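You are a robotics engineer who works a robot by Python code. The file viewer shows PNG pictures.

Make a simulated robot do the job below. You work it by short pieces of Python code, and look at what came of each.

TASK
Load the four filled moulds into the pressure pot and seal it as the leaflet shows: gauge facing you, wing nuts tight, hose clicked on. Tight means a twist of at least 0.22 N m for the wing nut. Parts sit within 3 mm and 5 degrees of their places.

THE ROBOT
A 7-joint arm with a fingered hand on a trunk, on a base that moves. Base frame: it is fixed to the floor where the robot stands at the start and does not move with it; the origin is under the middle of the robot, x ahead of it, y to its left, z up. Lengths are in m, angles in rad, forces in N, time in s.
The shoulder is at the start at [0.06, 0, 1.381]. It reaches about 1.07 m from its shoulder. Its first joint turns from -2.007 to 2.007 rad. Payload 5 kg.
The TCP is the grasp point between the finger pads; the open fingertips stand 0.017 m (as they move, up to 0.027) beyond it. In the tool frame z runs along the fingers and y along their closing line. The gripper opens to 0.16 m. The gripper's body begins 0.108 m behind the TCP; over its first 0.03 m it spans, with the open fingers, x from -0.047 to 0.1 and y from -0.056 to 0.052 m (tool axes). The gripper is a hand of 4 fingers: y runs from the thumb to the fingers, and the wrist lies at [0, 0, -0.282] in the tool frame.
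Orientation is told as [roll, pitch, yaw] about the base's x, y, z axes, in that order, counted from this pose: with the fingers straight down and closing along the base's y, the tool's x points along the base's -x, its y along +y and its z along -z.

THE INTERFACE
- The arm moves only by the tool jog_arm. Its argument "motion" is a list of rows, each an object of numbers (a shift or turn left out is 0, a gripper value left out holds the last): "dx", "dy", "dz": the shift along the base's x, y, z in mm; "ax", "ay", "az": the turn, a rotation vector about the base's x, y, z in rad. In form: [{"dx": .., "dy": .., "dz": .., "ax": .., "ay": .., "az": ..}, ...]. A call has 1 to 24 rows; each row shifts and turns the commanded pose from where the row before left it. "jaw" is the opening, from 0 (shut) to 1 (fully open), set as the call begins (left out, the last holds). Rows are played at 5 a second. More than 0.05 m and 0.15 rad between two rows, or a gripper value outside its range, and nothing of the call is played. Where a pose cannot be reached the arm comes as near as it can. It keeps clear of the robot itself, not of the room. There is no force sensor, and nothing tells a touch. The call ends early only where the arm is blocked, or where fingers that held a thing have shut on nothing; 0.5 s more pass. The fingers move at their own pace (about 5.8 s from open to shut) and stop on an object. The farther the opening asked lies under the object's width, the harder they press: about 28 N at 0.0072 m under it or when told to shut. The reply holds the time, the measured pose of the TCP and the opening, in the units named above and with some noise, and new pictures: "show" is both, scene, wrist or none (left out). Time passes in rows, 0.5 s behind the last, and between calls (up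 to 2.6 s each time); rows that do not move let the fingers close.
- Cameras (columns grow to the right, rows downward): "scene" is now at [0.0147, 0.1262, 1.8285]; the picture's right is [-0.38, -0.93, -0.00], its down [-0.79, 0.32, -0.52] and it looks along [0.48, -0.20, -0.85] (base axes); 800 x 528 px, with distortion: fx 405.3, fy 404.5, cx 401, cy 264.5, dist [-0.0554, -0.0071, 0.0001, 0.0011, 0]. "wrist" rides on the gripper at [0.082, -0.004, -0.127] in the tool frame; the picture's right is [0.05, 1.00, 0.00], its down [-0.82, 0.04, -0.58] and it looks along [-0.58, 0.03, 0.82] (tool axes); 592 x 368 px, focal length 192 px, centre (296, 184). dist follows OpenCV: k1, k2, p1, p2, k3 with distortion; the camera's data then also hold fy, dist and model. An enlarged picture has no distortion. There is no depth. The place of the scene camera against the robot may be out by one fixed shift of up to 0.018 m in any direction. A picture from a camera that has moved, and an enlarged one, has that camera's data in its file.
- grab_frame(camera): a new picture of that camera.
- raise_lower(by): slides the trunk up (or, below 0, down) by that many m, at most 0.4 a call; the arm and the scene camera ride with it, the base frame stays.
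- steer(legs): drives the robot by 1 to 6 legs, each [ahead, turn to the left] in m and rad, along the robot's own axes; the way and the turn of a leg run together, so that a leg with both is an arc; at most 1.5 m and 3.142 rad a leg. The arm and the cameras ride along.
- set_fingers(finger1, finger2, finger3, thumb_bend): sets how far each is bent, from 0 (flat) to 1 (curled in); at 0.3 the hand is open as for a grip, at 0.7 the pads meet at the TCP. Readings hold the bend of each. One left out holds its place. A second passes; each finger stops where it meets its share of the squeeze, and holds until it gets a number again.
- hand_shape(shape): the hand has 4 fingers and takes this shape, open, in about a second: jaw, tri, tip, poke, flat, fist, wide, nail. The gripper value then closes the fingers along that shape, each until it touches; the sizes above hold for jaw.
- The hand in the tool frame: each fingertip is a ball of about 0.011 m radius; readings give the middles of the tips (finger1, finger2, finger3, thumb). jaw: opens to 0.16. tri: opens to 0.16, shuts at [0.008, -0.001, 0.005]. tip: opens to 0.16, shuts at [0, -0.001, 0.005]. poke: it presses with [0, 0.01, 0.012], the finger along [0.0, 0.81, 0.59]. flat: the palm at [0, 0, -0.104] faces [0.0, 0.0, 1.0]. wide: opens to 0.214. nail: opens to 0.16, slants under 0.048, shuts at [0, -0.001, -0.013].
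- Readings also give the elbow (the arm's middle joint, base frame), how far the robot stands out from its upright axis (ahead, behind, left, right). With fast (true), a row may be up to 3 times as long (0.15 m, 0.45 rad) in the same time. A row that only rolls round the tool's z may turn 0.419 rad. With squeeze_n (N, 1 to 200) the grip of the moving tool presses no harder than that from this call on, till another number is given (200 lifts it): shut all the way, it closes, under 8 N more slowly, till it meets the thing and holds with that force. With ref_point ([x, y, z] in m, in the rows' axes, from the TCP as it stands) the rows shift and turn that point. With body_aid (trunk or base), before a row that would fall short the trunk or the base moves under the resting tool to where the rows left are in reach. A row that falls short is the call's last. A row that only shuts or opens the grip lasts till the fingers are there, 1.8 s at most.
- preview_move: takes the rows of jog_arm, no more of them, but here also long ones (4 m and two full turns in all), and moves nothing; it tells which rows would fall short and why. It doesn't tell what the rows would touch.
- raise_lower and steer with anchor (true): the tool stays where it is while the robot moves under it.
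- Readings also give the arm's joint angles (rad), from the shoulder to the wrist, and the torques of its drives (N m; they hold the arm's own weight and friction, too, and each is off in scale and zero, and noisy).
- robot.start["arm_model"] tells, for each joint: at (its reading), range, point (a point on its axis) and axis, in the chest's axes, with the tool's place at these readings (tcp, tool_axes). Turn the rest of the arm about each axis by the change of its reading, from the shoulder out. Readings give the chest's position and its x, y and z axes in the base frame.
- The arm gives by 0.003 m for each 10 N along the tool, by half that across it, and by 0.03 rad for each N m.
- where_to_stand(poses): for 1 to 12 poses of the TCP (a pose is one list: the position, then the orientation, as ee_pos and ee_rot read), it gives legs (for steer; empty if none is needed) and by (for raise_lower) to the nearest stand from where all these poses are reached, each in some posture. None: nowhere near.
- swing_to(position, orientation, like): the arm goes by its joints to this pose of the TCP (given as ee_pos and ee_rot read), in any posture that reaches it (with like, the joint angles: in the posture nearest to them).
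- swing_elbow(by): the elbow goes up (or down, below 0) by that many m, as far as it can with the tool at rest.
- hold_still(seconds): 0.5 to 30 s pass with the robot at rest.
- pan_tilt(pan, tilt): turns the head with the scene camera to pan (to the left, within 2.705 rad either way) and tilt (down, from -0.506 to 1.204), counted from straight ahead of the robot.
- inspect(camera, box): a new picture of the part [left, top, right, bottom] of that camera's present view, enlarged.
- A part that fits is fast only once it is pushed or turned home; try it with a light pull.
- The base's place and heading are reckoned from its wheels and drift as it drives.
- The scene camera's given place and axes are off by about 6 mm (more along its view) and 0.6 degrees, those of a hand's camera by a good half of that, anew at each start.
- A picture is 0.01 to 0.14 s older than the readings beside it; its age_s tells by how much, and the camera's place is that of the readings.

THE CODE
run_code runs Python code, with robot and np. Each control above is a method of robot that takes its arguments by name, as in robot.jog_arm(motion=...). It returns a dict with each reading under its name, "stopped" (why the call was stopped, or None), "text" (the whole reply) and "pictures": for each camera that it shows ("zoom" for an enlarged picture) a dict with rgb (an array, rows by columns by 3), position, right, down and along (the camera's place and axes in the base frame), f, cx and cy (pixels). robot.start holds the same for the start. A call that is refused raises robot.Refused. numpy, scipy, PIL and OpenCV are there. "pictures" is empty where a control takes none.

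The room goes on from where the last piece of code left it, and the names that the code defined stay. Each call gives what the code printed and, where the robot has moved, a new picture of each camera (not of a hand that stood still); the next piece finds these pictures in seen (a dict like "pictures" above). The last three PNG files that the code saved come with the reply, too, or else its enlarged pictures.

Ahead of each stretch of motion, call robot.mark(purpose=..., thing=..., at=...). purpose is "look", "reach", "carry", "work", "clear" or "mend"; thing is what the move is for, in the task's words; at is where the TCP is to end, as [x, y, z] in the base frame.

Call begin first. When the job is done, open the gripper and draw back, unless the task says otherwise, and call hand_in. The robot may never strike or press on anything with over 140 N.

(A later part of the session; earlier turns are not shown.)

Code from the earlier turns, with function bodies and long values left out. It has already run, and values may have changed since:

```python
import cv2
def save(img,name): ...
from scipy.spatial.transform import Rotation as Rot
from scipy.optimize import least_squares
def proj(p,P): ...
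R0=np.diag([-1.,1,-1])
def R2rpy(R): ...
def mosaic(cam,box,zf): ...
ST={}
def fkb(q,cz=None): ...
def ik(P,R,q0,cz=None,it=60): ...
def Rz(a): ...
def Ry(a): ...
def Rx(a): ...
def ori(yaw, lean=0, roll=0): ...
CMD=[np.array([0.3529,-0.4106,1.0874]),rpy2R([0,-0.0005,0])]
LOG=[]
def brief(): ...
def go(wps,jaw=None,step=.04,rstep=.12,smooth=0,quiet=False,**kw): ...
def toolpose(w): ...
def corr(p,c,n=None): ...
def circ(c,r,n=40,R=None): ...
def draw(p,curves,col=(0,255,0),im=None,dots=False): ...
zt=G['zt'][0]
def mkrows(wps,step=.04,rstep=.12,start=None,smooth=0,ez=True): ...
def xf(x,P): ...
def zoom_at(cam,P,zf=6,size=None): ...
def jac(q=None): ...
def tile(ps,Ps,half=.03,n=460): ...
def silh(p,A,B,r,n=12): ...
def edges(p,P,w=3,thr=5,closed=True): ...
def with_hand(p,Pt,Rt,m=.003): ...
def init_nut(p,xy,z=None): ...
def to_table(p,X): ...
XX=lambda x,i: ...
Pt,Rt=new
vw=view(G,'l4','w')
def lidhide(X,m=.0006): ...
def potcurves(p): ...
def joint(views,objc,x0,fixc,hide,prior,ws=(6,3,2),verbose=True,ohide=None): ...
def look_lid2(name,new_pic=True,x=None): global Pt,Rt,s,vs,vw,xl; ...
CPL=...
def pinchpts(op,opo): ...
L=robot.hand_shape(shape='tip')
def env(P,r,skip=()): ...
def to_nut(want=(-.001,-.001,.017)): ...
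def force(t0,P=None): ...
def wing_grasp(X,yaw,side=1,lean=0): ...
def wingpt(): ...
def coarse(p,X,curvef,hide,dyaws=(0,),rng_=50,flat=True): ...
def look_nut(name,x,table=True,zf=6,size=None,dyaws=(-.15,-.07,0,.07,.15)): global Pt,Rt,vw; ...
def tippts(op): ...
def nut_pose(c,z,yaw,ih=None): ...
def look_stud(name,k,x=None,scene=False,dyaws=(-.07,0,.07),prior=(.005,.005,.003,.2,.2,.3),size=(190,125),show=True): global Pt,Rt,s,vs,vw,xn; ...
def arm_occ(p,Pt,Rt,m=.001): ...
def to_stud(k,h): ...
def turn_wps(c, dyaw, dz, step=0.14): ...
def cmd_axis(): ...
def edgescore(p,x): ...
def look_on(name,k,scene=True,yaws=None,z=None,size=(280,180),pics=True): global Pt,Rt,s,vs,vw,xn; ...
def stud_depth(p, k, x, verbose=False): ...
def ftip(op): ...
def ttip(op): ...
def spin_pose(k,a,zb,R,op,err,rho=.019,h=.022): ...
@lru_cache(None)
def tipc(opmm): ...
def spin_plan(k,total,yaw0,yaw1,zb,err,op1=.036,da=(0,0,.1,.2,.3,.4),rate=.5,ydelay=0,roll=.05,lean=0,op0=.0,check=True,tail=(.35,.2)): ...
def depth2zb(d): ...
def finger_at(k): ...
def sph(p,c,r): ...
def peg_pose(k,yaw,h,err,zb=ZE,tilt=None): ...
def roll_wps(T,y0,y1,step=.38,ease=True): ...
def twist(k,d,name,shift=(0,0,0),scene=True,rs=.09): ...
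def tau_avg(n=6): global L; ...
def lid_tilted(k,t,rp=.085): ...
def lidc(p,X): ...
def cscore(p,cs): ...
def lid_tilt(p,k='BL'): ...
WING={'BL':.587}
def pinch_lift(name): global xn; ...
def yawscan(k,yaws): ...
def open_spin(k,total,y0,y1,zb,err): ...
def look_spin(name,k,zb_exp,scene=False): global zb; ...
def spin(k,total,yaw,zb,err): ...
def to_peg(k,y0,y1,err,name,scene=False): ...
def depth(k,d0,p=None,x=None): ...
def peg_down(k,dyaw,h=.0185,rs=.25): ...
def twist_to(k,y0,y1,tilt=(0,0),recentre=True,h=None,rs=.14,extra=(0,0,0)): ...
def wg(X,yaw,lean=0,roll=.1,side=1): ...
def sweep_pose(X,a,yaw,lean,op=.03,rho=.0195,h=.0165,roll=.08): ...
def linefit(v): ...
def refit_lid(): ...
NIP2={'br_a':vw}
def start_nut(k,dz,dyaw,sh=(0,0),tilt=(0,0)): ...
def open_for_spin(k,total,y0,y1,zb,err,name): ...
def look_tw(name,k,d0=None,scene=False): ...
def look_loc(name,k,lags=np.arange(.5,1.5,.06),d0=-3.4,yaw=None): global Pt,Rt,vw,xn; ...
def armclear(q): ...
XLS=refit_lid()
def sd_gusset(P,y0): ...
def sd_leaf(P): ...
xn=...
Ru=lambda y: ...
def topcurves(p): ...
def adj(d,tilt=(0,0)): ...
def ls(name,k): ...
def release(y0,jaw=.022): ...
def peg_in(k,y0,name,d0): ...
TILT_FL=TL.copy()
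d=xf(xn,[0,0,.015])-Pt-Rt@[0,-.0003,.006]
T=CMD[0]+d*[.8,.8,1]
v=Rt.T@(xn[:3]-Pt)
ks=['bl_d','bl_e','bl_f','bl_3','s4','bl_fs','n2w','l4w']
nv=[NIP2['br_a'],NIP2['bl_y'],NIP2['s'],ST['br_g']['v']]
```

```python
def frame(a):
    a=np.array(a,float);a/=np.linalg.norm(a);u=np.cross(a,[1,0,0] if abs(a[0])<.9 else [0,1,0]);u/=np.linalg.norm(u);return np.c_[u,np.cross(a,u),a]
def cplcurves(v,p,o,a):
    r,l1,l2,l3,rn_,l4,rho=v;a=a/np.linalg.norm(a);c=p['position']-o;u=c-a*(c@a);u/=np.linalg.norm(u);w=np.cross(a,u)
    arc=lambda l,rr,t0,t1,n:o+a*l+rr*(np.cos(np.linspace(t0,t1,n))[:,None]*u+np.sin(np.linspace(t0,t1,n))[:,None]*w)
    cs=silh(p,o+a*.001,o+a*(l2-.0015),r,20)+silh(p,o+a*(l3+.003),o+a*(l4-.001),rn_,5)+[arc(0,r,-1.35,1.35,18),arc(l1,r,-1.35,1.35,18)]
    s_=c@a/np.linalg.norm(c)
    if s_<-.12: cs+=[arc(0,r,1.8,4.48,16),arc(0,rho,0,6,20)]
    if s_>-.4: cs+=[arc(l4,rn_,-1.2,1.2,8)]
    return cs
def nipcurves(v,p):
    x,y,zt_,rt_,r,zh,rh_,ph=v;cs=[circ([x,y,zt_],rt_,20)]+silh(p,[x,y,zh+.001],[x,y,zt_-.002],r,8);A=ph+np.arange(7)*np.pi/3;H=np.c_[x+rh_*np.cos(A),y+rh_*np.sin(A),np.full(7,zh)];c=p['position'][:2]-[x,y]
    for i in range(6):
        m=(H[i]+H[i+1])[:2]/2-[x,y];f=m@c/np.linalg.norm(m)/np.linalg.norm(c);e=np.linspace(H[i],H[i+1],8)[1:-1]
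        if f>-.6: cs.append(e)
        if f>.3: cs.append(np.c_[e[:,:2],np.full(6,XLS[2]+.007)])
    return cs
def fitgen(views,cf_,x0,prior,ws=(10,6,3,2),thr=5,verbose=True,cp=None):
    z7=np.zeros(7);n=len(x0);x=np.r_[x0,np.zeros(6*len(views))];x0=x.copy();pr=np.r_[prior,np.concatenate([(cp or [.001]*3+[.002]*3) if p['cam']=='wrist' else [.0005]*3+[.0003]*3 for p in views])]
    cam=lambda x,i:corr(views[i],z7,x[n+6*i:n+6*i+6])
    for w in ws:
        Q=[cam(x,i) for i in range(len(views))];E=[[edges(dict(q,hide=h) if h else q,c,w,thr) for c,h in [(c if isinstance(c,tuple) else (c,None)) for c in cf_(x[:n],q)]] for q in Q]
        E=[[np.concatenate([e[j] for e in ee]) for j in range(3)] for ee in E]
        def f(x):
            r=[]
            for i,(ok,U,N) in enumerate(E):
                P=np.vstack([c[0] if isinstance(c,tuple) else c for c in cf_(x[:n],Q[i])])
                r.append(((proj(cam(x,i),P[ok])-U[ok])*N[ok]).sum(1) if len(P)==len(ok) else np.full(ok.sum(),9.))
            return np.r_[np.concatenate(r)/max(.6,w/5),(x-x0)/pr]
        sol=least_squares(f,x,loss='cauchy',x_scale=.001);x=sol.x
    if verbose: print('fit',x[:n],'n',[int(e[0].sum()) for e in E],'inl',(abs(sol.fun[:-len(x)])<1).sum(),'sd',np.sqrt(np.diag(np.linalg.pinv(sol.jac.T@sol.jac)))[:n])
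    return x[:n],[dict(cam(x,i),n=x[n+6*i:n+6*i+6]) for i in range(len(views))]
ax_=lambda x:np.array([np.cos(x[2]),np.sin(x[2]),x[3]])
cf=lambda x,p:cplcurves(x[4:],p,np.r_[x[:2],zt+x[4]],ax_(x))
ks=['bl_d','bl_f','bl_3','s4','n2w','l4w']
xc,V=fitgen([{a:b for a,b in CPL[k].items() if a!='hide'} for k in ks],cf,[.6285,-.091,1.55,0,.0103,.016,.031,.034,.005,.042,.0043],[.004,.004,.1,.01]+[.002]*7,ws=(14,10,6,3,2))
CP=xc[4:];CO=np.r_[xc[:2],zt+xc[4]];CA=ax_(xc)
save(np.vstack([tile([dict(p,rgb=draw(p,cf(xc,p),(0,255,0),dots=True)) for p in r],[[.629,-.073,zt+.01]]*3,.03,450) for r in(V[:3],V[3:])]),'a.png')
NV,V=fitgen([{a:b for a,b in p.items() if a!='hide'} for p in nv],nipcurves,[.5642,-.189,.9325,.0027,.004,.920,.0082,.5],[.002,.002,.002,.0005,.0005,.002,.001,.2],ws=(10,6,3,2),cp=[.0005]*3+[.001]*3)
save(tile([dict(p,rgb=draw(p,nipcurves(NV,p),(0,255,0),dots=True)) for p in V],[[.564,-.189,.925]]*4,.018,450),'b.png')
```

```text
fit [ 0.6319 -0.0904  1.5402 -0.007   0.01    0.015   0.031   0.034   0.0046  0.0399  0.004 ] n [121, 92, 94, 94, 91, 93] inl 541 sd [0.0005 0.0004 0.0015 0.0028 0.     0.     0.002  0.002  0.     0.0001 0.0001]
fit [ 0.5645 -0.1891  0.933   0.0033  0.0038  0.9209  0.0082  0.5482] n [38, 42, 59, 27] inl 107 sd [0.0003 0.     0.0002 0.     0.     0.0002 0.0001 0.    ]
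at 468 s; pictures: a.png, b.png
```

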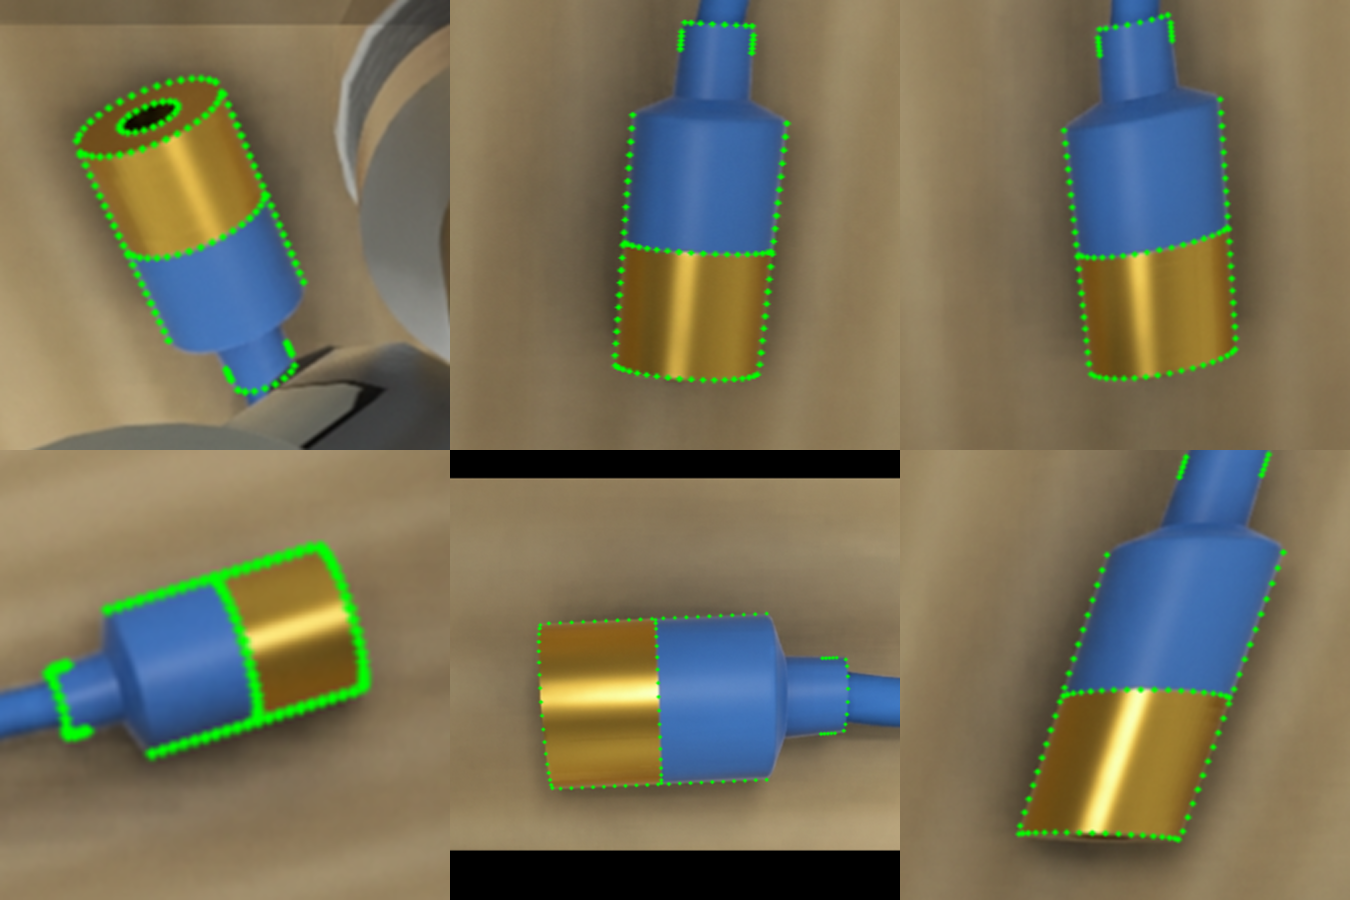

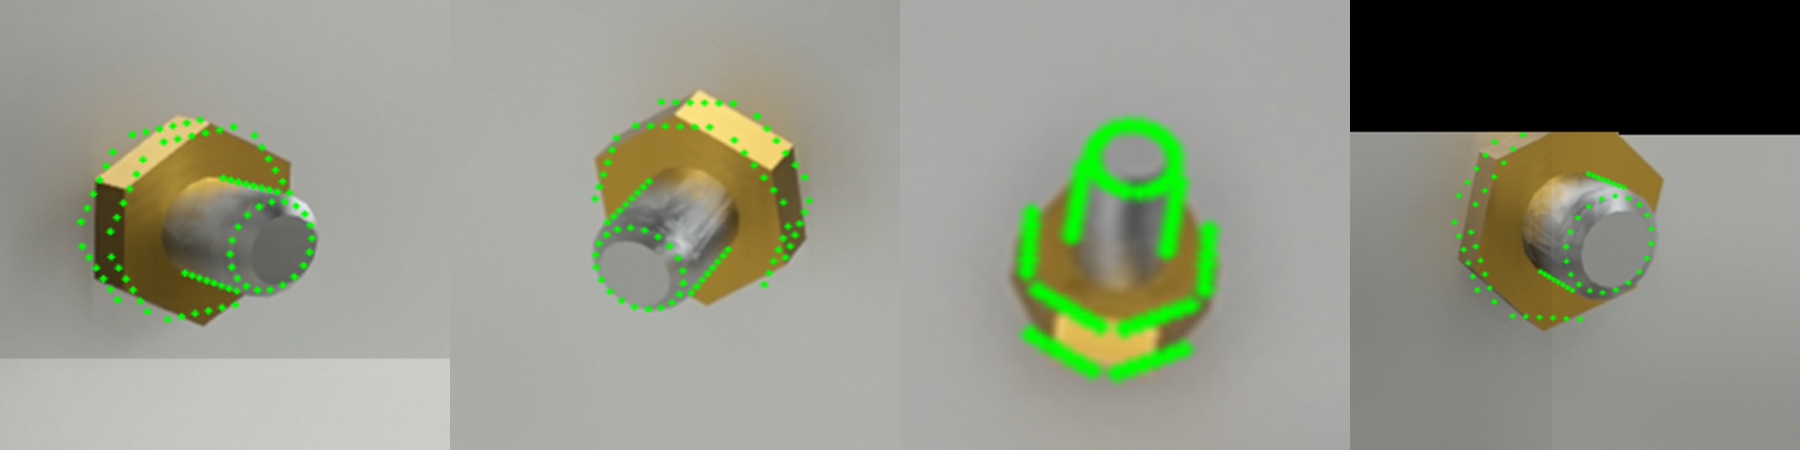

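```python
CP[2]=.030;CP[3]=.032
NV,V=fitgen([{a:b for a,b in p.items() if a!='hide'} for p in nv],nipcurves,[.5645,-.1891,.9335,.0025,.0038,.920,.0082,0.],[.002,.002,.002,.0002,.0005,.002,.001,.2],ws=(5,4,3,2),cp=[.0005]*3+[.001]*3)
save(tile([dict(p,rgb=draw(p,nipcurves(NV,p),(0,255,0),dots=True)) for p in V],[[.564,-.189,.925]]*4,.018,450),'b.png')
CA=np.r_[CA[:2],0];CA/=np.linalg.norm(CA);CY=np.arctan2(CA[1],CA[0])
def cgrasp(phi,rho,s=.02,up=.0035,dyaw=0):
    # closing line raised by rho on the fingers' side (about the coupling's axis), hand leaning phi over the hose
    R=Rz(CY+dyaw)@Rx(rho)@Ry(phi)@R0;return CO+CA*s+[0,0,up]-R@[0,-.0,.005],R
def cplace(Tg,Rg,psi,z):
    # psi: azimuth toward which the hand leans at the nipple
    M=np.c_[CA,np.cross([0,0,1],CA),[0,0,1]];u=np.array([np.cos(psi),np.sin(psi),0]);N=np.c_[[0,0,1],np.cross(u,[0,0,1]),u];Q=N@M.T
    return np.r_[NV[:2],z]+Q@(Tg-CO),Q@Rg
Ph,rh=tipc(20);EXT=np.r_[0:90,180:len(Ph)];SPARE=np.r_[0:18,36:54]
for phi in(.35,.5,.6,.7,.8):
  for rho in(.0,.06,.12):
    T,R=cgrasp(phi,rho);P=Ph@R.T+T;q,e=ik(T,R,[.9,1.1,.8,1.7,-1.2,1.2,-2.5],None)
    print(phi,rho,'table ext %.0f curl %.0f thumb %.0f'%tuple(1000*((P[i,2]-rh[i]).min()-zt) for i in(SPARE,SPARE+90,np.r_[54:72])),env(P,rh,('cpl','table'))[:3],'wrist',T-R[:,2]*.282,'q',q.round(2),armclear(q))
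for phi in(.35,.5,.65,.8):
    Tg,Rg=cgrasp(phi,.06);out=[]
    for psi in np.arange(-1.6,1.3,.15):
        T,R=cplace(Tg,Rg,psi,NV[5]);c=env(Ph@R.T+T,rh,('nipple',))[0];out.append('%.2f:%d%s'%(psi,c[0],c[1]))
    print(phi,' '.join(out))
```

```text
fit [ 0.5647 -0.189   0.934   0.0026  0.0038  0.9209  0.008  -0.0256] n [69, 70, 75, 53] inl 246 sd [0.0003 0.0004 0.0001 0.     0.     0.0001 0.     0.0052]
0.35 0.0 table ext 11 curl -6 thumb 1 [(6, 'pot'), (15, 'hose'), (16, 'studBL')] wrist [0.6355 0.028  1.0634] q [ 0.42  1.17  0.57  1.78 -1.69  1.03 -2.28] 25
0.35 0.06 table ext 19 curl -0 thumb 0 [(7, 'pot'), (15, 'hose'), (20, 'earBL')] wrist [0.6517 0.0275 1.0629] q [ 0.42  1.19  0.59  1.72 -1.63  1.1  -2.4 ] 39
0.35 0.12 table ext 26 curl 6 thumb -1 [(7, 'pot'), (15, 'hose'), (18, 'earBL')] wrist [0.6678 0.027  1.0614] q [ 0.42  1.22  0.6   1.66 -1.58  1.16 -2.51] 52
0.5 0.0 table ext 6 curl -10 thumb 1 [(1, 'leaf'), (8, 'pot'), (15, 'hose')] wrist [0.6367 0.0671 1.0456] q [ 0.29  1.19  0.51  1.74 -1.73  1.15 -2.24] 4
0.5 0.06 table ext 13 curl -4 thumb 0 [(9, 'pot'), (15, 'hose'), (16, 'leaf')] wrist [0.6518 0.0667 1.0452] q [ 0.29  1.21  0.52  1.69 -1.68  1.2  -2.35] 17
0.5 0.12 table ext 21 curl 2 thumb -1 [(9, 'pot'), (15, 'hose'), (28, 'earBL')] wrist [0.6668 0.0662 1.0438] q [ 0.29  1.23  0.53  1.63 -1.64  1.26 -2.46] 29
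0.6 0.0 table ext 2 curl -13 thumb 1 [(0, 'leaf'), (10, 'pot'), (15, 'hose')] wrist [0.6374 0.0916 1.0307] q [ 0.2   1.21  0.46  1.7  -1.75  1.24 -2.22] -5
0.6 0.06 table ext 10 curl -7 thumb -0 [(10, 'pot'), (14, 'leaf'), (15, 'hose')] wrist [0.6516 0.0911 1.0302] q [ 0.21  1.23  0.48  1.65 -1.71  1.28 -2.33] 6
0.6 0.12 table ext 17 curl -1 thumb -1 [(11, 'pot'), (14, 'hose'), (28, 'leaf')] wrist [0.6658 0.0907 1.0289] q [ 0.21  1.25  0.48  1.6  -1.67  1.33 -2.44] 16
0.7 0.0 table ext -1 curl -15 thumb 1 [(4, 'leaf'), (12, 'pot'), (15, 'hose')] wrist [0.6381 0.1144 1.0133] q [ 0.12  1.24  0.42  1.66 -1.77  1.33 -2.23] -13
0.7 0.06 table ext 6 curl -9 thumb -0 [(12, 'pot'), (15, 'hose'), (17, 'leaf')] wrist [0.6513 0.114  1.0129] q [ 0.13  1.26  0.43  1.61 -1.73  1.36 -2.33] -2
0.7 0.12 table ext 14 curl -4 thumb -1 [(13, 'pot'), (14, 'hose'), (30, 'leaf')] wrist [0.6644 0.1136 1.0117] q [ 0.13  1.28  0.44  1.56 -1.7   1.41 -2.43] 6
0.8 0.0 table ext -5 curl -18 thumb 1 [(13, 'leaf'), (14, 'pot'), (15, 'hose')] wrist [0.6388 0.1354 0.9937] q [ 0.05  1.28  0.37  1.6  -1.78  1.41 -2.24] -19
0.8 0.06 table ext 3 curl -12 thumb -0 [(14, 'pot'), (15, 'hose'), (24, 'leaf')] wrist [0.6508 0.135  0.9934] q [ 0.05  1.29  0.38  1.56 -1.75  1.45 -2.34] -11
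0.8 0.12 table ext 10 curl -6 thumb -2 [(14, 'hose'), (15, 'pot'), (35, 'leaf')] wrist [0.6627 0.1346 0.9923] q [ 0.05  1.31  0.39  1.52 -1.72  1.48 -2.44] -2
0.35 -1.60:-13pot -1.45:-13pot -1.30:-13pot -1.15:-13pot -1.00:-13pot -0.85:-13pot -0.70:-13pot -0.55:-12wallB -0.40:-28wallB -0.25:-37wallB -0.10:-41wallB 0.05:-38wallB 0.20:-30wallB 0.35:-15wallB 0.50:2studBL 0.65:3studBL 0.80:7studBL 0.95:13pot 1.10:7handle 1.25:-2handle
0.5 -1.60:-11pot -1.45:-11pot -1.30:-11pot -1.15:-11pot -1.00:-11pot -0.85:-11pot -0.70:-11pot -0.55:-7studBR -0.40:-11wallB -0.25:-20wallB -0.10:-23wallB 0.05:-21wallB 0.20:-13wallB 0.35:1wallB 0.50:6studBL 0.65:8studBL 0.80:12studBL 0.95:13pot 1.10:6handle 1.25:-3handle
0.65 -1.60:-8pot -1.45:-11studFR -1.30:-8pot -1.15:-8pot -1.00:-8pot -0.85:-8pot -0.70:-7pot -0.55:-4studBR -0.40:-8studBR -0.25:-8studBR -0.10:-8studBR 0.05:-4studBR 0.20:4studBR 0.35:8studBL 0.50:10studBL 0.65:13pot 0.80:13pot 0.95:13handle 1.10:5handle 1.25:-2handle
0.8 -1.60:-5handle -1.45:-11studFR -1.30:-5pot -1.15:-5pot -1.00:-5pot -0.85:-5pot -0.70:-3pot -0.55:0studBR -0.40:-5studBR -0.25:-7studBR -0.10:-7studBR 0.05:-2studBR 0.20:6studBR 0.35:12studBL 0.50:13pot 0.65:13pot 0.80:13pot 0.95:12handle 1.10:5handle 1.25:-1handle
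at 468 s; pictures: b.png
```

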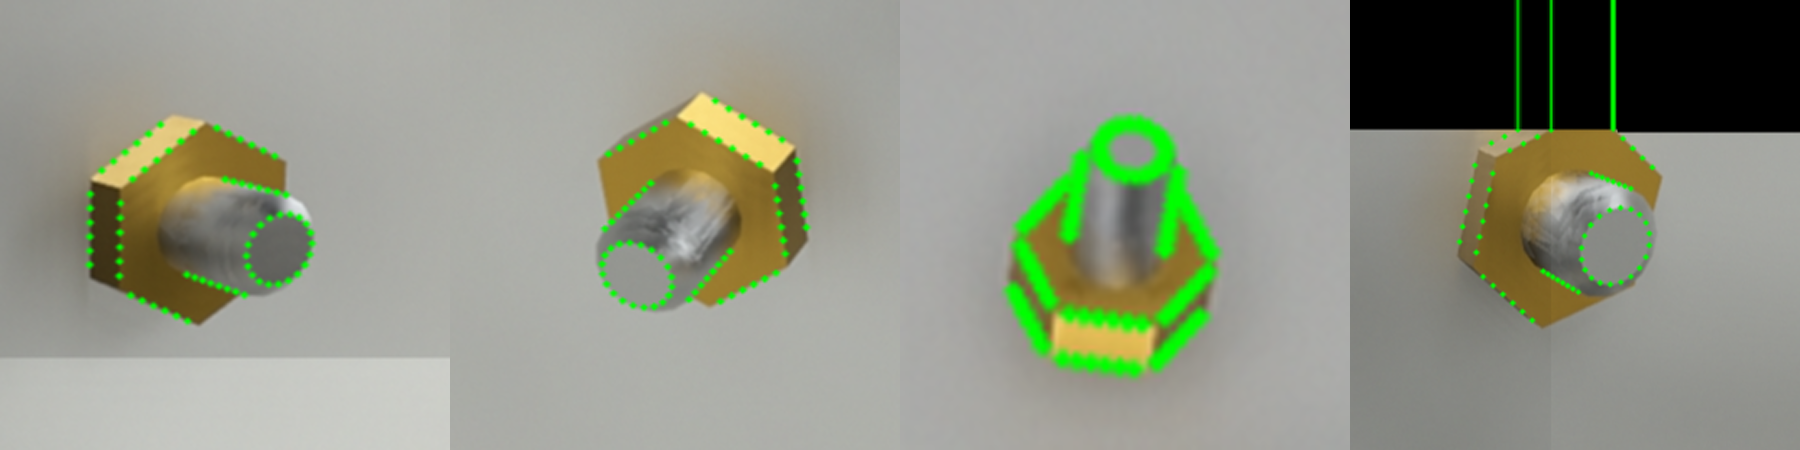

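```python
PHI,RHO,SG=.5,.07,.022
Tg,Rg=cgrasp(PHI,RHO,SG,.004);Ph,rh=tipc(36)
def leanR(yaw,az,l): return Rot.from_rotvec(np.array([-np.sin(az),np.cos(az),0])*l).as_matrix()@ori(yaw)
def decomp(R):
    b=-R[:,2];az=np.arctan2(b[1],b[0]);l=np.arccos(b[2]);return R2rpy(Rot.from_rotvec(np.array([-np.sin(az),np.cos(az),0])*-l).as_matrix()@R)[2],az,l
print(decomp(Rg));Tp,Rp=cplace(Tg,Rg,.8,NV[2]+.006);print(Tp,decomp(Rp))
def trace(W,Ph,rh,skip=(),q=None,start=None,**kw):
    rows,Ps,Rr=mkrows(W,start=start,**kw);q=L['joint angles'] if q is None else q
    for i,(T_,R_) in enumerate(zip(Ps,Rr)):
        q,e=ik(T_,R_,q,None)
        if i%2==0 or i==len(Ps)-1: print(i,T_.round(3),env(Ph@R_.T+T_,rh,skip)[:2],armclear(q),q.round(2),'ERR' if e>.001 else '')
    return q
W0=release(-.46)
W=[([.45,-.105,.995],ori(.1),.015),([.56,-.06,1.0],leanR(.9,1.4,.1),.03),([.645,-.04,.96],leanR(1.4,1.4,.25),.03),(Tg+[.008,.03,.07],leanR(1.52,1.42,.4),.025),(Tg+[.002,.012,.03],Rg,.015)]
q=trace(W0+W+[(Tg,Rg,.008)],Ph,rh,('studFL','earFL','cpl','table'),rstep=.14,smooth=1);print(fkb(q,None)[2][3])
```

```text
(np.float64(1.5580792106599015), np.float64(1.4128616613699303), np.float64(0.5044646353024352))
[ 0.5703 -0.1828  0.9644] (np.float64(-2.271592653589793), np.float64(0.87), np.float64(1.0707963267948966))
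0 [ 0.436 -0.114  0.934] [(4, 'pot'), (18, 'gauge')] 206 [ 0.21  0.46 -0.1   2.47 -0.11  0.21 -1.4 ] 
2 [ 0.436 -0.114  0.935] [(4, 'pot'), (12, 'gauge')] 207 [ 0.25  0.45 -0.06  2.48 -0.18  0.2  -1.5 ] 
4 [ 0.436 -0.114  0.943] [(11, 'gauge'), (12, 'pot')] 216 [ 0.31  0.43 -0.01  2.48 -0.21  0.24 -1.6 ] 
6 [ 0.436 -0.114  0.957] [(14, 'gauge'), (25, 'pot')] 228 [ 0.4   0.39  0.07  2.47 -0.21  0.32 -1.69] 
8 [ 0.44  -0.111  0.974] [(19, 'gauge'), (42, 'pot')] 238 [ 0.46  0.35  0.13  2.45 -0.23  0.41 -1.81] 
10 [ 0.453 -0.104  0.993] [(34, 'gauge'), (43, 'handle')] 242 [ 0.48  0.31  0.19  2.42 -0.27  0.49 -1.96] 
12 [ 0.487 -0.09   0.997] [(25, 'handle'), (62, 'gauge')] 221 [ 0.43  0.35  0.23  2.33 -0.38  0.56 -2.08] 
14 [ 0.523 -0.075  0.998] [(46, 'handle'), (50, 'studBL')] 202 [ 0.38  0.41  0.26  2.23 -0.49  0.64 -2.21] 
16 [ 0.561 -0.061  0.997] [(47, 'studBL'), (54, 'leaf')] 188 [ 0.33  0.47  0.3   2.13 -0.6   0.7  -2.37] 
18 [ 0.602 -0.05   0.98 ] [(51, 'leaf'), (52, 'studBL')] 163 [ 0.25  0.6   0.29  1.98 -0.74  0.81 -2.5 ] 
20 [ 0.639 -0.041  0.957] [(51, 'studBL'), (54, 'pot')] 141 [ 0.17  0.72  0.28  1.85 -0.87  0.89 -2.65] 
22 [ 0.643 -0.038  0.914] [(35, 'pot'), (41, 'studBL')] 99 [ 0.08  0.82  0.22  1.8  -0.96  0.88 -2.59] 
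24 [ 0.641 -0.038  0.871] [(29, 'pot'), (42, 'studBL')] 58 [-0.    0.93  0.16  1.76 -1.04  0.87 -2.53] 
26 [ 0.637 -0.048  0.842] [(24, 'pot'), (31, 'leaf')] 36 [-0.05  1.01  0.11  1.72 -1.09  0.88 -2.49] 
28 [ 0.635 -0.056  0.823] [(20, 'pot'), (22, 'leaf')] 25 [-0.08  1.06  0.09  1.7  -1.11  0.88 -2.47] 
30 [ 0.634 -0.061  0.811] [(15, 'pot'), (19, 'leaf')] 20 [-0.07  1.08  0.08  1.69 -1.12  0.87 -2.46] 
32 [ 0.633 -0.066  0.799] [(11, 'pot'), (18, 'leaf')] 16 [-0.07  1.11  0.07  1.68 -1.12  0.85 -2.45] 
[0.4827 0.0281 1.3989]
at 468 s; pictures: none, as the robot has not moved
```

```python
PHI,RHO=.48,.075;Tg,Rg=cgrasp(PHI,RHO,SG,.004)
W[-2]=(Tg+[.01,.025,.075],leanR(1.52,1.38,.39),.025);W[-1]=(Tg+[.002,.008,.035],Rg,.015)
go(W0,jaw=.0185/.16,rstep=.14,step=1)
robot.mark(purpose='reach',thing='hose',at=Tg.tolist())
go(W,jaw=.036/.16,rstep=.14,smooth=1)
z=zoom_at('scene',[.6,.05,1.02],3);save(z['rgb'],'b.png')
def look_cpl(name,o,a,table=True,scene=True):
    global vw,Pt,Rt,co,ca
    ref=robot.grab_frame(camera='wrist')['pictures']['wrist'];new=toolpose(ref)
    if o is None: o=new[0]+new[1]@Rt.T@(co-Pt);a=new[1]@Rt.T@ca
    Pt,Rt=new;vw=with_hand(zoom_at('wrist',o+a*.018,6,(98,100)),Pt,Rt,.0005);F=frame(a);best=(-1,)
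    rng=[(0,0)] if table else [(i,j) for i in np.arange(-.3,.31,.1) for j in np.arange(-.3,.31,.1)]
    S=[(i*vw['right']+j*vw['down']) for i in np.arange(-.004,.0041,.001) for j in np.arange(-.004,.0041,.001)] if table else [np.zeros(3)]
    C=[(o+a*SG-(a+F[:,:2]@t)/np.linalg.norm(a+F[:,:2]@t)*SG+s_,a+F[:,:2]@t) for t in rng for s_ in S];o,a=C[int(cscore(vw,[cplcurves(CP,vw,*c) for c in C]).argmax())];a=a/np.linalg.norm(a)
    x,V=fitgen([vw],lambda x,p:cplcurves(CP,p,x[:3],a+F[:,:2]@x[3:]),np.r_[o,0,0],[.004,.004,.002,.1,.1],ws=(10,6,4,2),cp=[1e-6]*6)
    co=x[:3];ca=a+F[:,:2]@x[3:];ca/=np.linalg.norm(ca);ST[name]=dict(v=vw,T=(Pt,Rt),c=(co,ca));ot=Rt.T@(co-Pt);at=Rt.T@ca;s_=(np.array([0,0,.005])-ot)@at
    print('err',Pt-CMD[0],'face',co,'axis',ca,'| in tool: axis',at,'phi %.3f'%np.arctan2(-at[2],-at[0]),'s %.4f'%s_,'centre at pinch',ot+at*s_)
    save(tile([dict(vw,rgb=draw(vw,cplcurves(CP,vw,co,ca),(0,255,0),dots=True))],[co+ca*.018],.04,600),'a.png')
look_cpl('c_h',CO,CA)
```

```text
t 469.7 stop None pos [0.4366, -0.1116, 0.9656] rot [-0.003, 0.0, -0.164] w 0.0184 | cmd [ 0.4356 -0.114   0.9641] [ 0.    0.   -0.16]
  q [0.387, 0.361, 0.051, 2.463, -0.155, 0.37, -1.782] tau [-0.03, -15.04, 2.62, -3.22, 0.33, -0.14, 0.21] elbow [0.2798, -0.0655, 1.6096] chest 1.2601
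  tips [[0.0305, 0.1225, -0.0127], [-0.0008, 0.0192, 0.0057], [-0.0306, 0.1188, -0.0103], [0.0, -0.0217, 0.0035]] [0.02, 0.66, 0.05, 0.65]
t 474.5 stop None pos [0.6356, -0.056, 0.8337] rot [0.079, 0.479, 1.572] w 0.0369 | cmd [ 0.635  -0.0581  0.8337] [0.0845 0.4785 1.5792]
  q [-0.08, 1.023, 0.07, 1.716, -1.058, 0.869, -2.513] tau [-0.58, -28.09, 2.58, -3.92, -0.2, 0.36, 0.24] elbow [0.4695, 0.0304, 1.4286] chest 1.2601
  tips [[0.0305, 0.1225, -0.0127], [0.0002, 0.0281, 0.0061], [-0.0306, 0.1188, -0.0103], [0.0, -0.0316, 0.004]] [0.02, 0.61, 0.05, 0.6]
fit [ 0.632  -0.0899  0.7898  0.0032  0.0041] n [93] inl 74 sd [0.0001 0.     0.0003 0.0063 0.0022]
err [0.0004 0.0016 0.0008] face [ 0.632  -0.0899  0.7898] axis [ 0.0265  0.9996 -0.0032] | in tool: axis [-0.8883  0.0085 -0.4592] phi 0.477 s 0.0311 centre at pinch [-0.0186 -0.0008  0.0409]
at 474 s; pictures: scene, wrist, b.png, a.png
```

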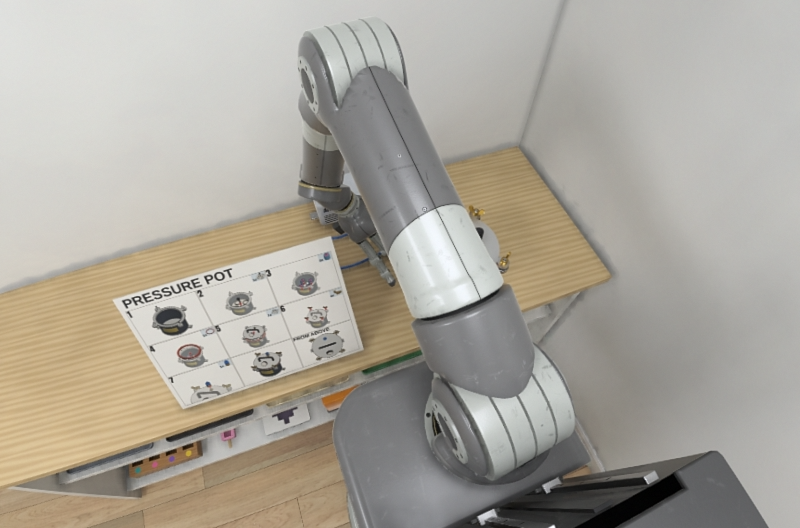

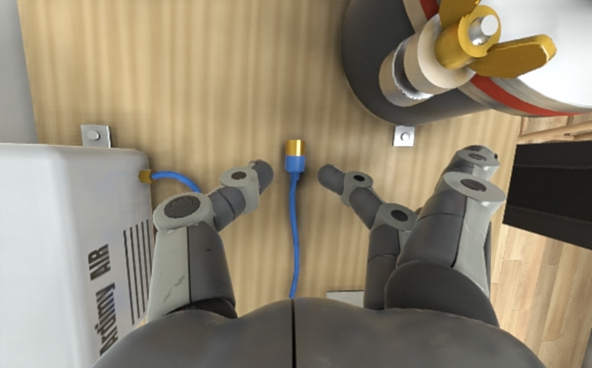

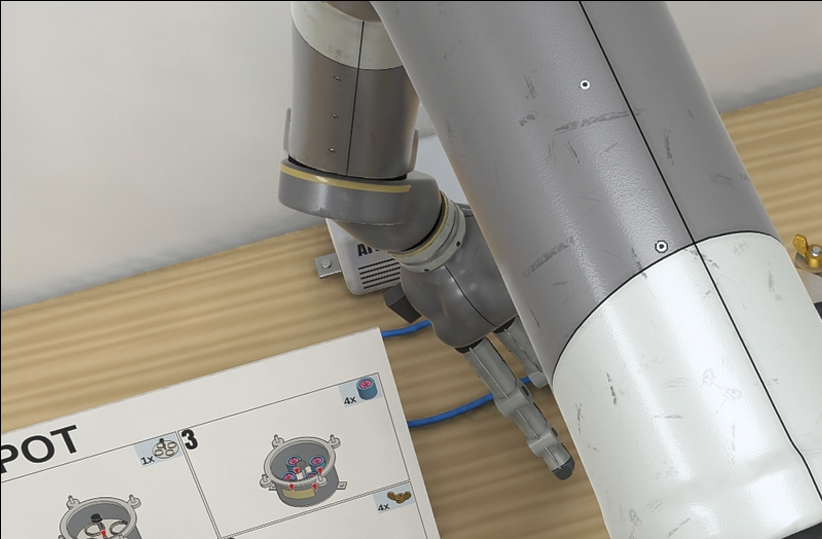

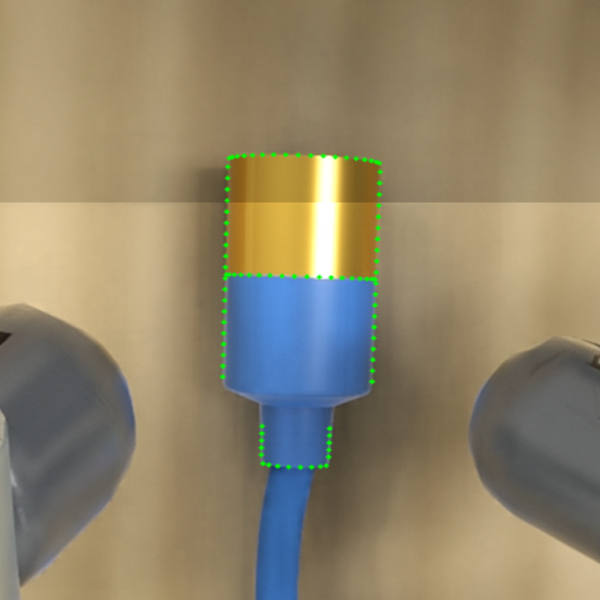

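```python
q=np.array(L['joint angles']); F=fkb(q,None); J=jac(); ax6=J[3:,5]; wc=Pt-Rt[:,2]*.282; print(ax6,wc,F[2][5])
def plate(wc,ax6,sg,off=.066,r=.043): return circ(wc+ax6*sg*off,r,40,frame(ax6))
sg=-np.sign(ax6[0]);save(draw(z,[plate(wc,ax6,sg),plate(wc,ax6,sg,.04)],(255,0,0),dots=True),'b.png')
print('now',sd_leaf(plate(wc,ax6,sg)).min(),'at grasp',sd_leaf(plate(wc,ax6,sg)+Tg-Pt).min())
```

```text
[-0.5485  0.4083 -0.7297] [0.658  0.0732 1.0839] [0.6566 0.0735 1.0826]
now 0.03013170652110512 at grasp 0.031407043341331105
at 474 s; pictures: b.png
```

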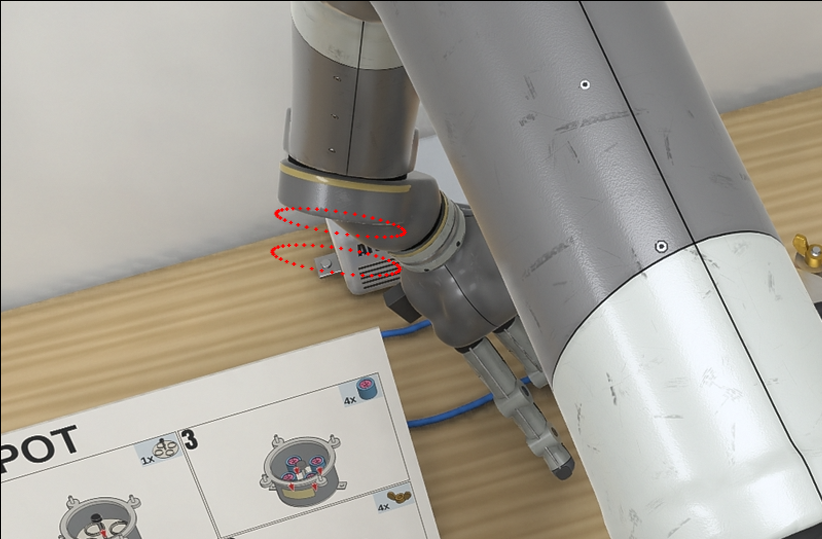

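```python
CO=np.r_[co[:2],zt+.01];PHI=.55;Tg,Rg=cgrasp(PHI,RHO,SG,.0055);e=Pt-CMD[0];T=Tg-e*[1,.5,1]
go([(T+[0,.002,.012],Rg,.007),(T,Rg,.003)],jaw=.032/.16,rstep=.03)
tau0=np.array(L['joint torques']);look_cpl('c_g',co,ca);print('tips above table',[round((Pt+Rt@np.array(t))[2]-zt,4) for t in L['fingertips']])
```

```text
t 476.5 stop None pos [0.6338, -0.0641, 0.8021] rot [0.082, 0.55, 1.579] w 0.0309 | cmd [ 0.6327 -0.0662  0.7992] [0.0879 0.5483 1.5861]
  q [-0.138, 1.117, 0.021, 1.665, -1.101, 0.873, -2.442] tau [-0.47, -23.63, 2.67, -0.83, 0.63, 0.13, 0.1] elbow [0.4845, 0.0498, 1.3925] chest 1.2593
  tips [[0.0303, 0.1219, -0.0115], [0.0004, 0.0261, 0.0063], [-0.0299, 0.1234, -0.0137], [0.001, -0.0282, 0.0039]] [0.03, 0.62, 0.02, 0.62]
fit [ 0.6318 -0.0898  0.7877 -0.0006  0.0028] n [94] inl 74 sd [0.     0.     0.0002 0.0059 0.0018]
err [0.0001 0.0013 0.0015] face [ 0.6318 -0.0898  0.7877] axis [ 0.0236  0.9997 -0.0026] | in tool: axis [-0.8526  0.0098 -0.5225] phi 0.550 s 0.0223 centre at pinch [-0.0046 -0.0005  0.0125]
tips above table [np.float64(0.0547), np.float64(0.0172), np.float64(0.0251), np.float64(0.0157)]
at 477 s; pictures: scene, wrist, a.png
```

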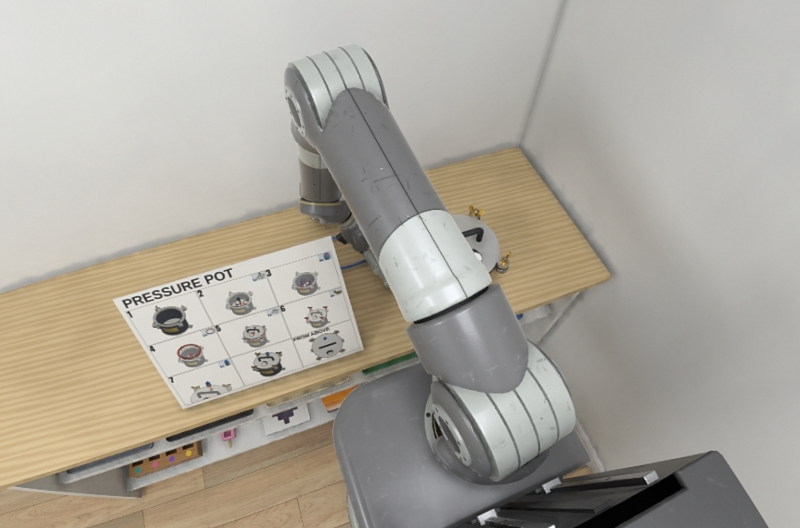

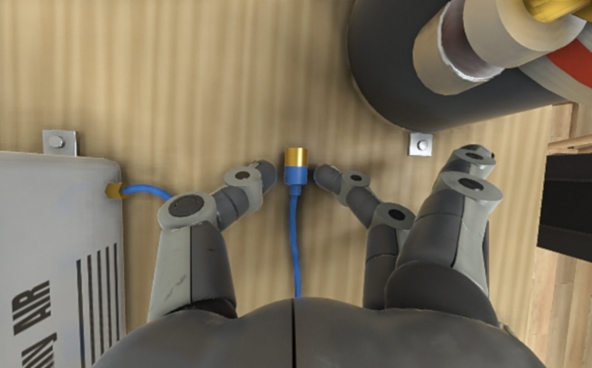

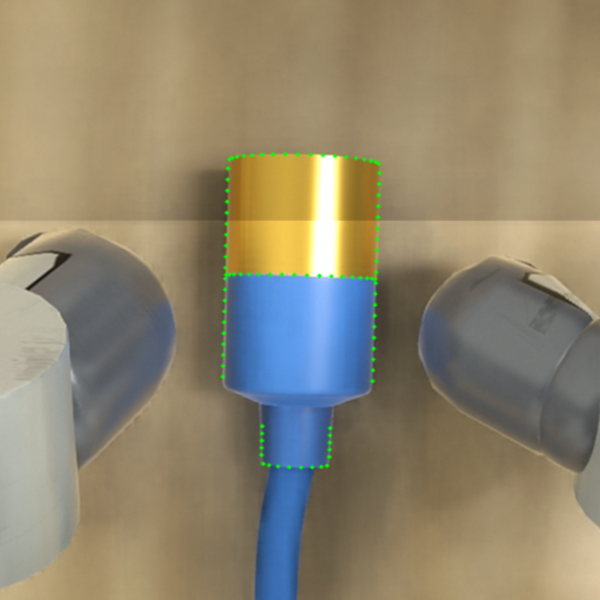

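```python
AM=robot.start['arm_model']
def gfeat(q):
    P,R,pts,ax=fkb(q,None);Rl=[];Rc=np.eye(3);F=np.zeros((7,28));g=np.array([0,0,9.81])
    for i in range(7): Rc=Rot.from_rotvec(ax[i]*(q[i]-AM['at'][i])).as_matrix()@Rc;Rl.append(Rc)
    for j in range(7):
        for i in range(j,7): F[j,4*i]=ax[j]@np.cross(pts[i]-pts[j],g);F[j,4*i+1:4*i+4]=np.cross(Rl[i].T,g)@ax[j]*.1
    return F
QS=np.array([e['L']['joint angles'] for e in LOG]);TS=np.array([e['L']['joint torques'] for e in LOG]);FS=np.array([gfeat(q) for q in QS]);SD=np.array([.5,.6,.6,.5,.15,.15,.05])
res=lambda x,F=FS[:-1],T=TS[:-1]:(F@x[:28])*(1+x[28:35])+x[35:]-T
GM=least_squares(lambda x:np.r_[(res(x)/SD).ravel(),x[:28]/10,x[28:35]/.05,x[35:]/2],np.zeros(42),loss='soft_l1').x
print('rms',(1.48*np.median(abs(res(GM)),0)).round(2))
def ext(verbose=True,tau=None):
    dt=(np.array(L['joint torques']) if tau is None else tau)-res(GM,gfeat(L['joint angles']),0);Jv=jac()[:3].T;f=np.linalg.lstsq(Jv/SD[:,None],-dt/SD,rcond=None)[0]
    if verbose: print('force on tool',f.round(1),'dtau',dt.round(2),'resid',(dt+Jv@f).round(2))
    return f
ext();dt=np.array(L['joint torques'])-res(GM,gfeat(L['joint angles']),0);J=jac()
for nm,t in zip(('f1','f2','f3','thumb'),L['fingertips']):
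    r=Rt@np.array(t)-[0,0,.014];Jp=(J[:3]+np.cross(J[3:].T,r).T).T;f,rs,_,_=np.linalg.lstsq(Jp/SD[:,None],-dt/SD,rcond=None);print(nm,f.round(1),rs)
w=mosaic('wrist',(215,135,385,215),6);save(w['rgb'],'a.png');z=zoom_at('scene',[.57,-.06,.8]);save(z['rgb'],'b.png')
```

```text
rms [0.52 0.57 0.52 0.52 0.15 0.16 0.06]
force on tool [ 2.  -0.3  8.4] dtau [-0.25  4.98  1.1   2.65  0.69 -0.48 -0.14] resid [-0.23 -0.1  -0.14  0.37 -0.06 -0.03 -0.14]
f1 [3.3 2.8 5.1] [71.821]
f2 [2.4 0.2 7.6] [23.2898]
f3 [4.5 1.3 5.1] [48.5535]
thumb [ 1.7 -0.3  8.2] [0.8693]
at 477 s; pictures: a.png, b.png
```

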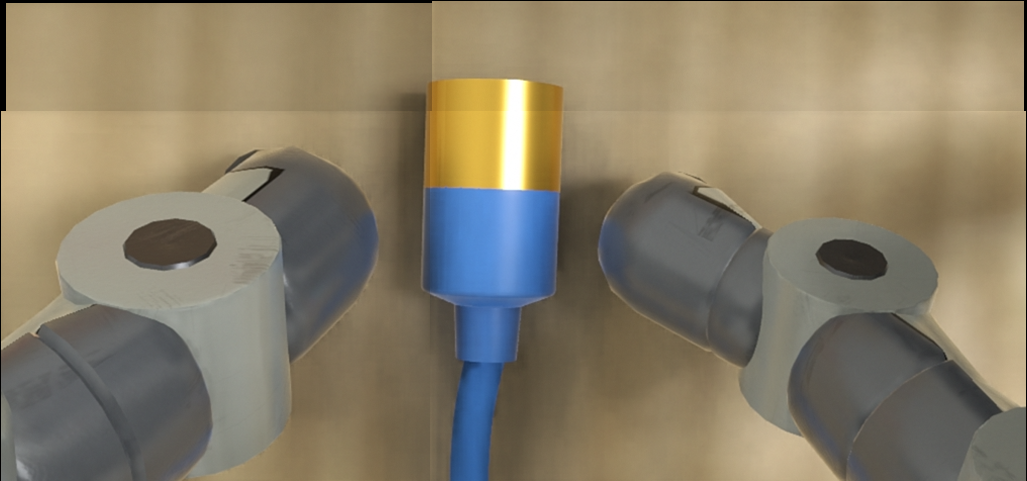

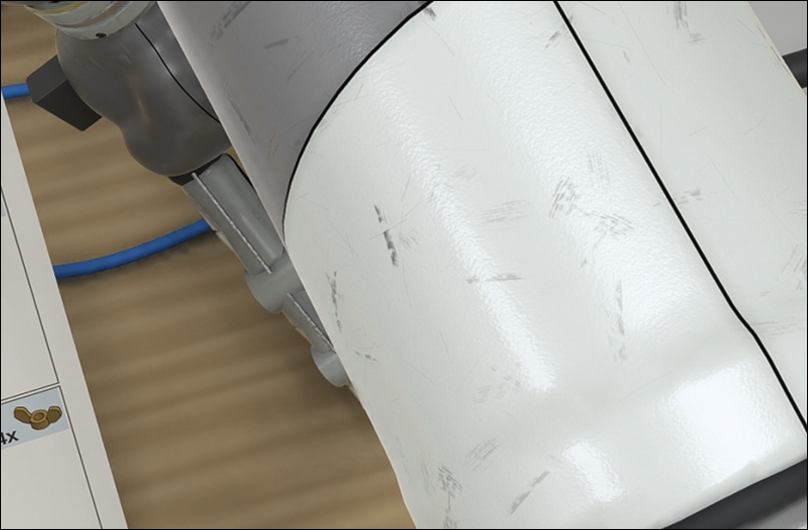

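```python
import inspect as _ins
brief()
w=robot.grab_frame(camera='wrist')['pictures']['wrist'];s=robot.grab_frame(camera='scene')['pictures']['scene']
save(cv2.resize(w['rgb'],None,fx=2,fy=2,interpolation=cv2.INTER_CUBIC),'b.png');save(cv2.resize(s['rgb'],None,fx=1.5,fy=1.5,interpolation=cv2.INTER_CUBIC),'c.png')
look_cpl('pre',co,ca)
```

```text
t 476.5 stop None pos [0.6338, -0.0641, 0.8021] rot [0.082, 0.55, 1.579] w 0.0309 | cmd [ 0.6327 -0.0662  0.7992] [0.0879 0.5483 1.5861]
  q [-0.138, 1.117, 0.021, 1.665, -1.101, 0.873, -2.442] tau [-0.47, -23.63, 2.67, -0.83, 0.63, 0.13, 0.1] elbow [0.4845, 0.0498, 1.3925] chest 1.2593
  tips [[0.0303, 0.1219, -0.0115], [0.0004, 0.0261, 0.0063], [-0.0299, 0.1234, -0.0137], [0.001, -0.0282, 0.0039]] [0.03, 0.62, 0.02, 0.62]
fit [ 0.6318 -0.0898  0.7877  0.0008 -0.0001] n [94] inl 77 sd [0.     0.     0.0002 0.0057 0.0018]
err [0.0001 0.0013 0.0015] face [ 0.6318 -0.0898  0.7877] axis [ 0.0237  0.9997 -0.0033] | in tool: axis [-0.853   0.0097 -0.5219] phi 0.549 s 0.0223 centre at pinch [-0.0046 -0.0005  0.0125]
at 477 s; pictures: b.png, c.png, a.png
```

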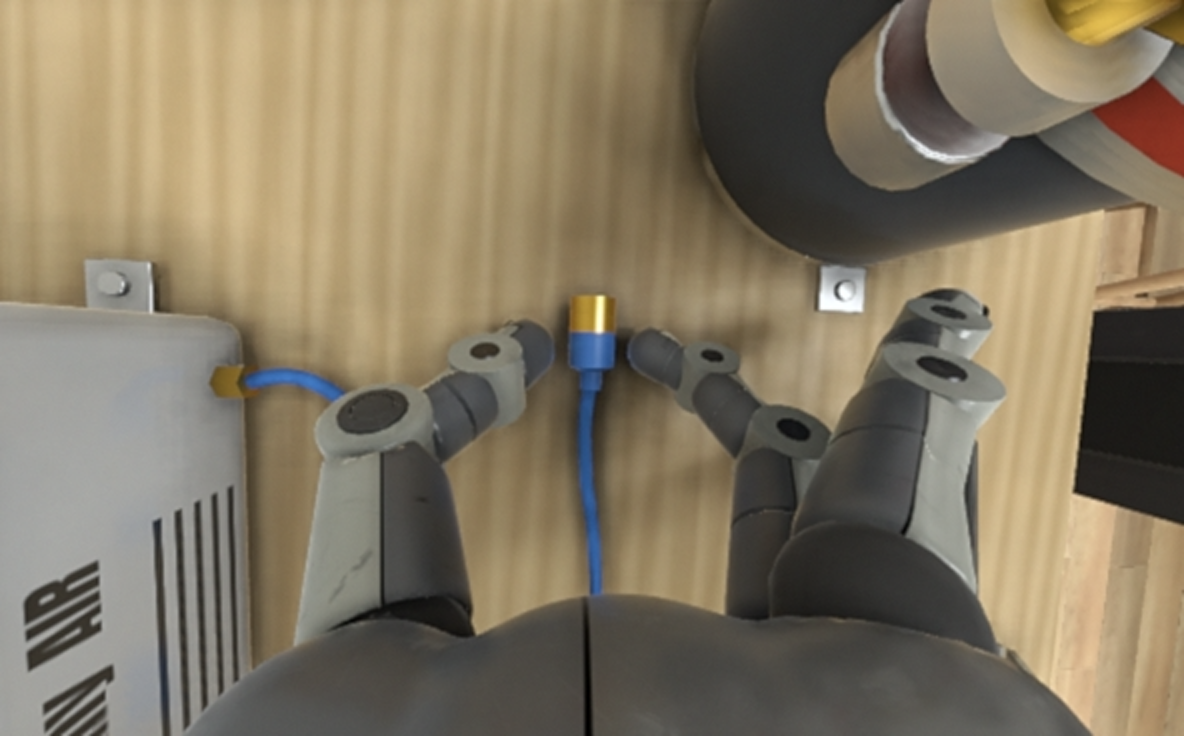

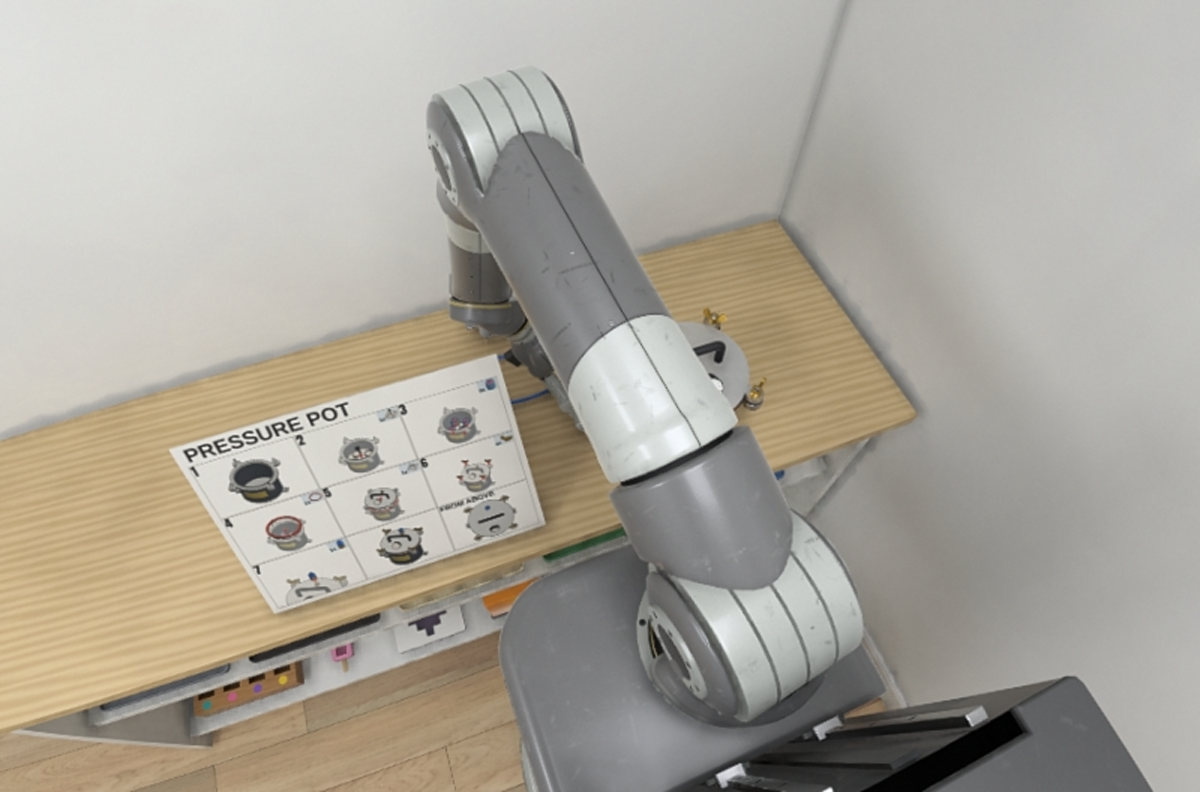

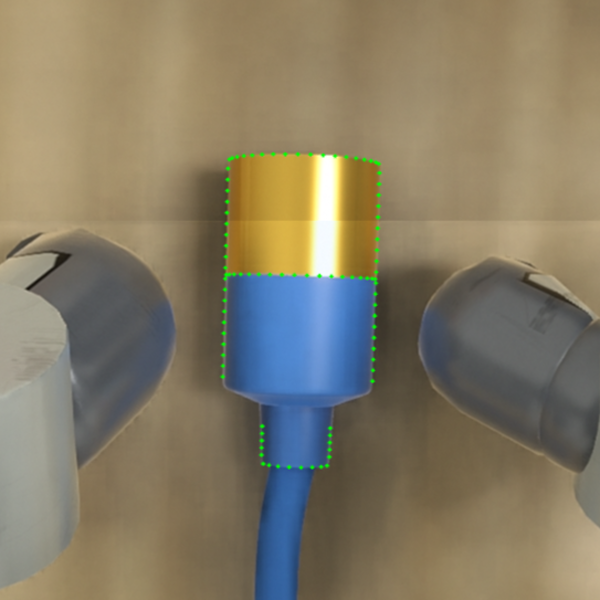

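```python
RHO=.03
Tg,Rg=cgrasp(PHI,RHO,SG,.0058)
Ph,rh=tipc(20)
print(env(Ph@Rg.T+Tg,rh,('cpl','hose'))[:4], env(Ph@Rg.T+Tg+[0,.004,.024],rh,('cpl','hose'))[:4])
print(Tg-CMD[0])
```

```text
[(-6, 'table'), (7, 'leaf'), (12, 'pot'), (28, 'studBL')] [(9, 'leaf'), (16, 'pot'), (18, 'table'), (35, 'earBL')]
[0.0002 0.0008 0.0011]
at 477 s; pictures: none, as the robot has not moved
```

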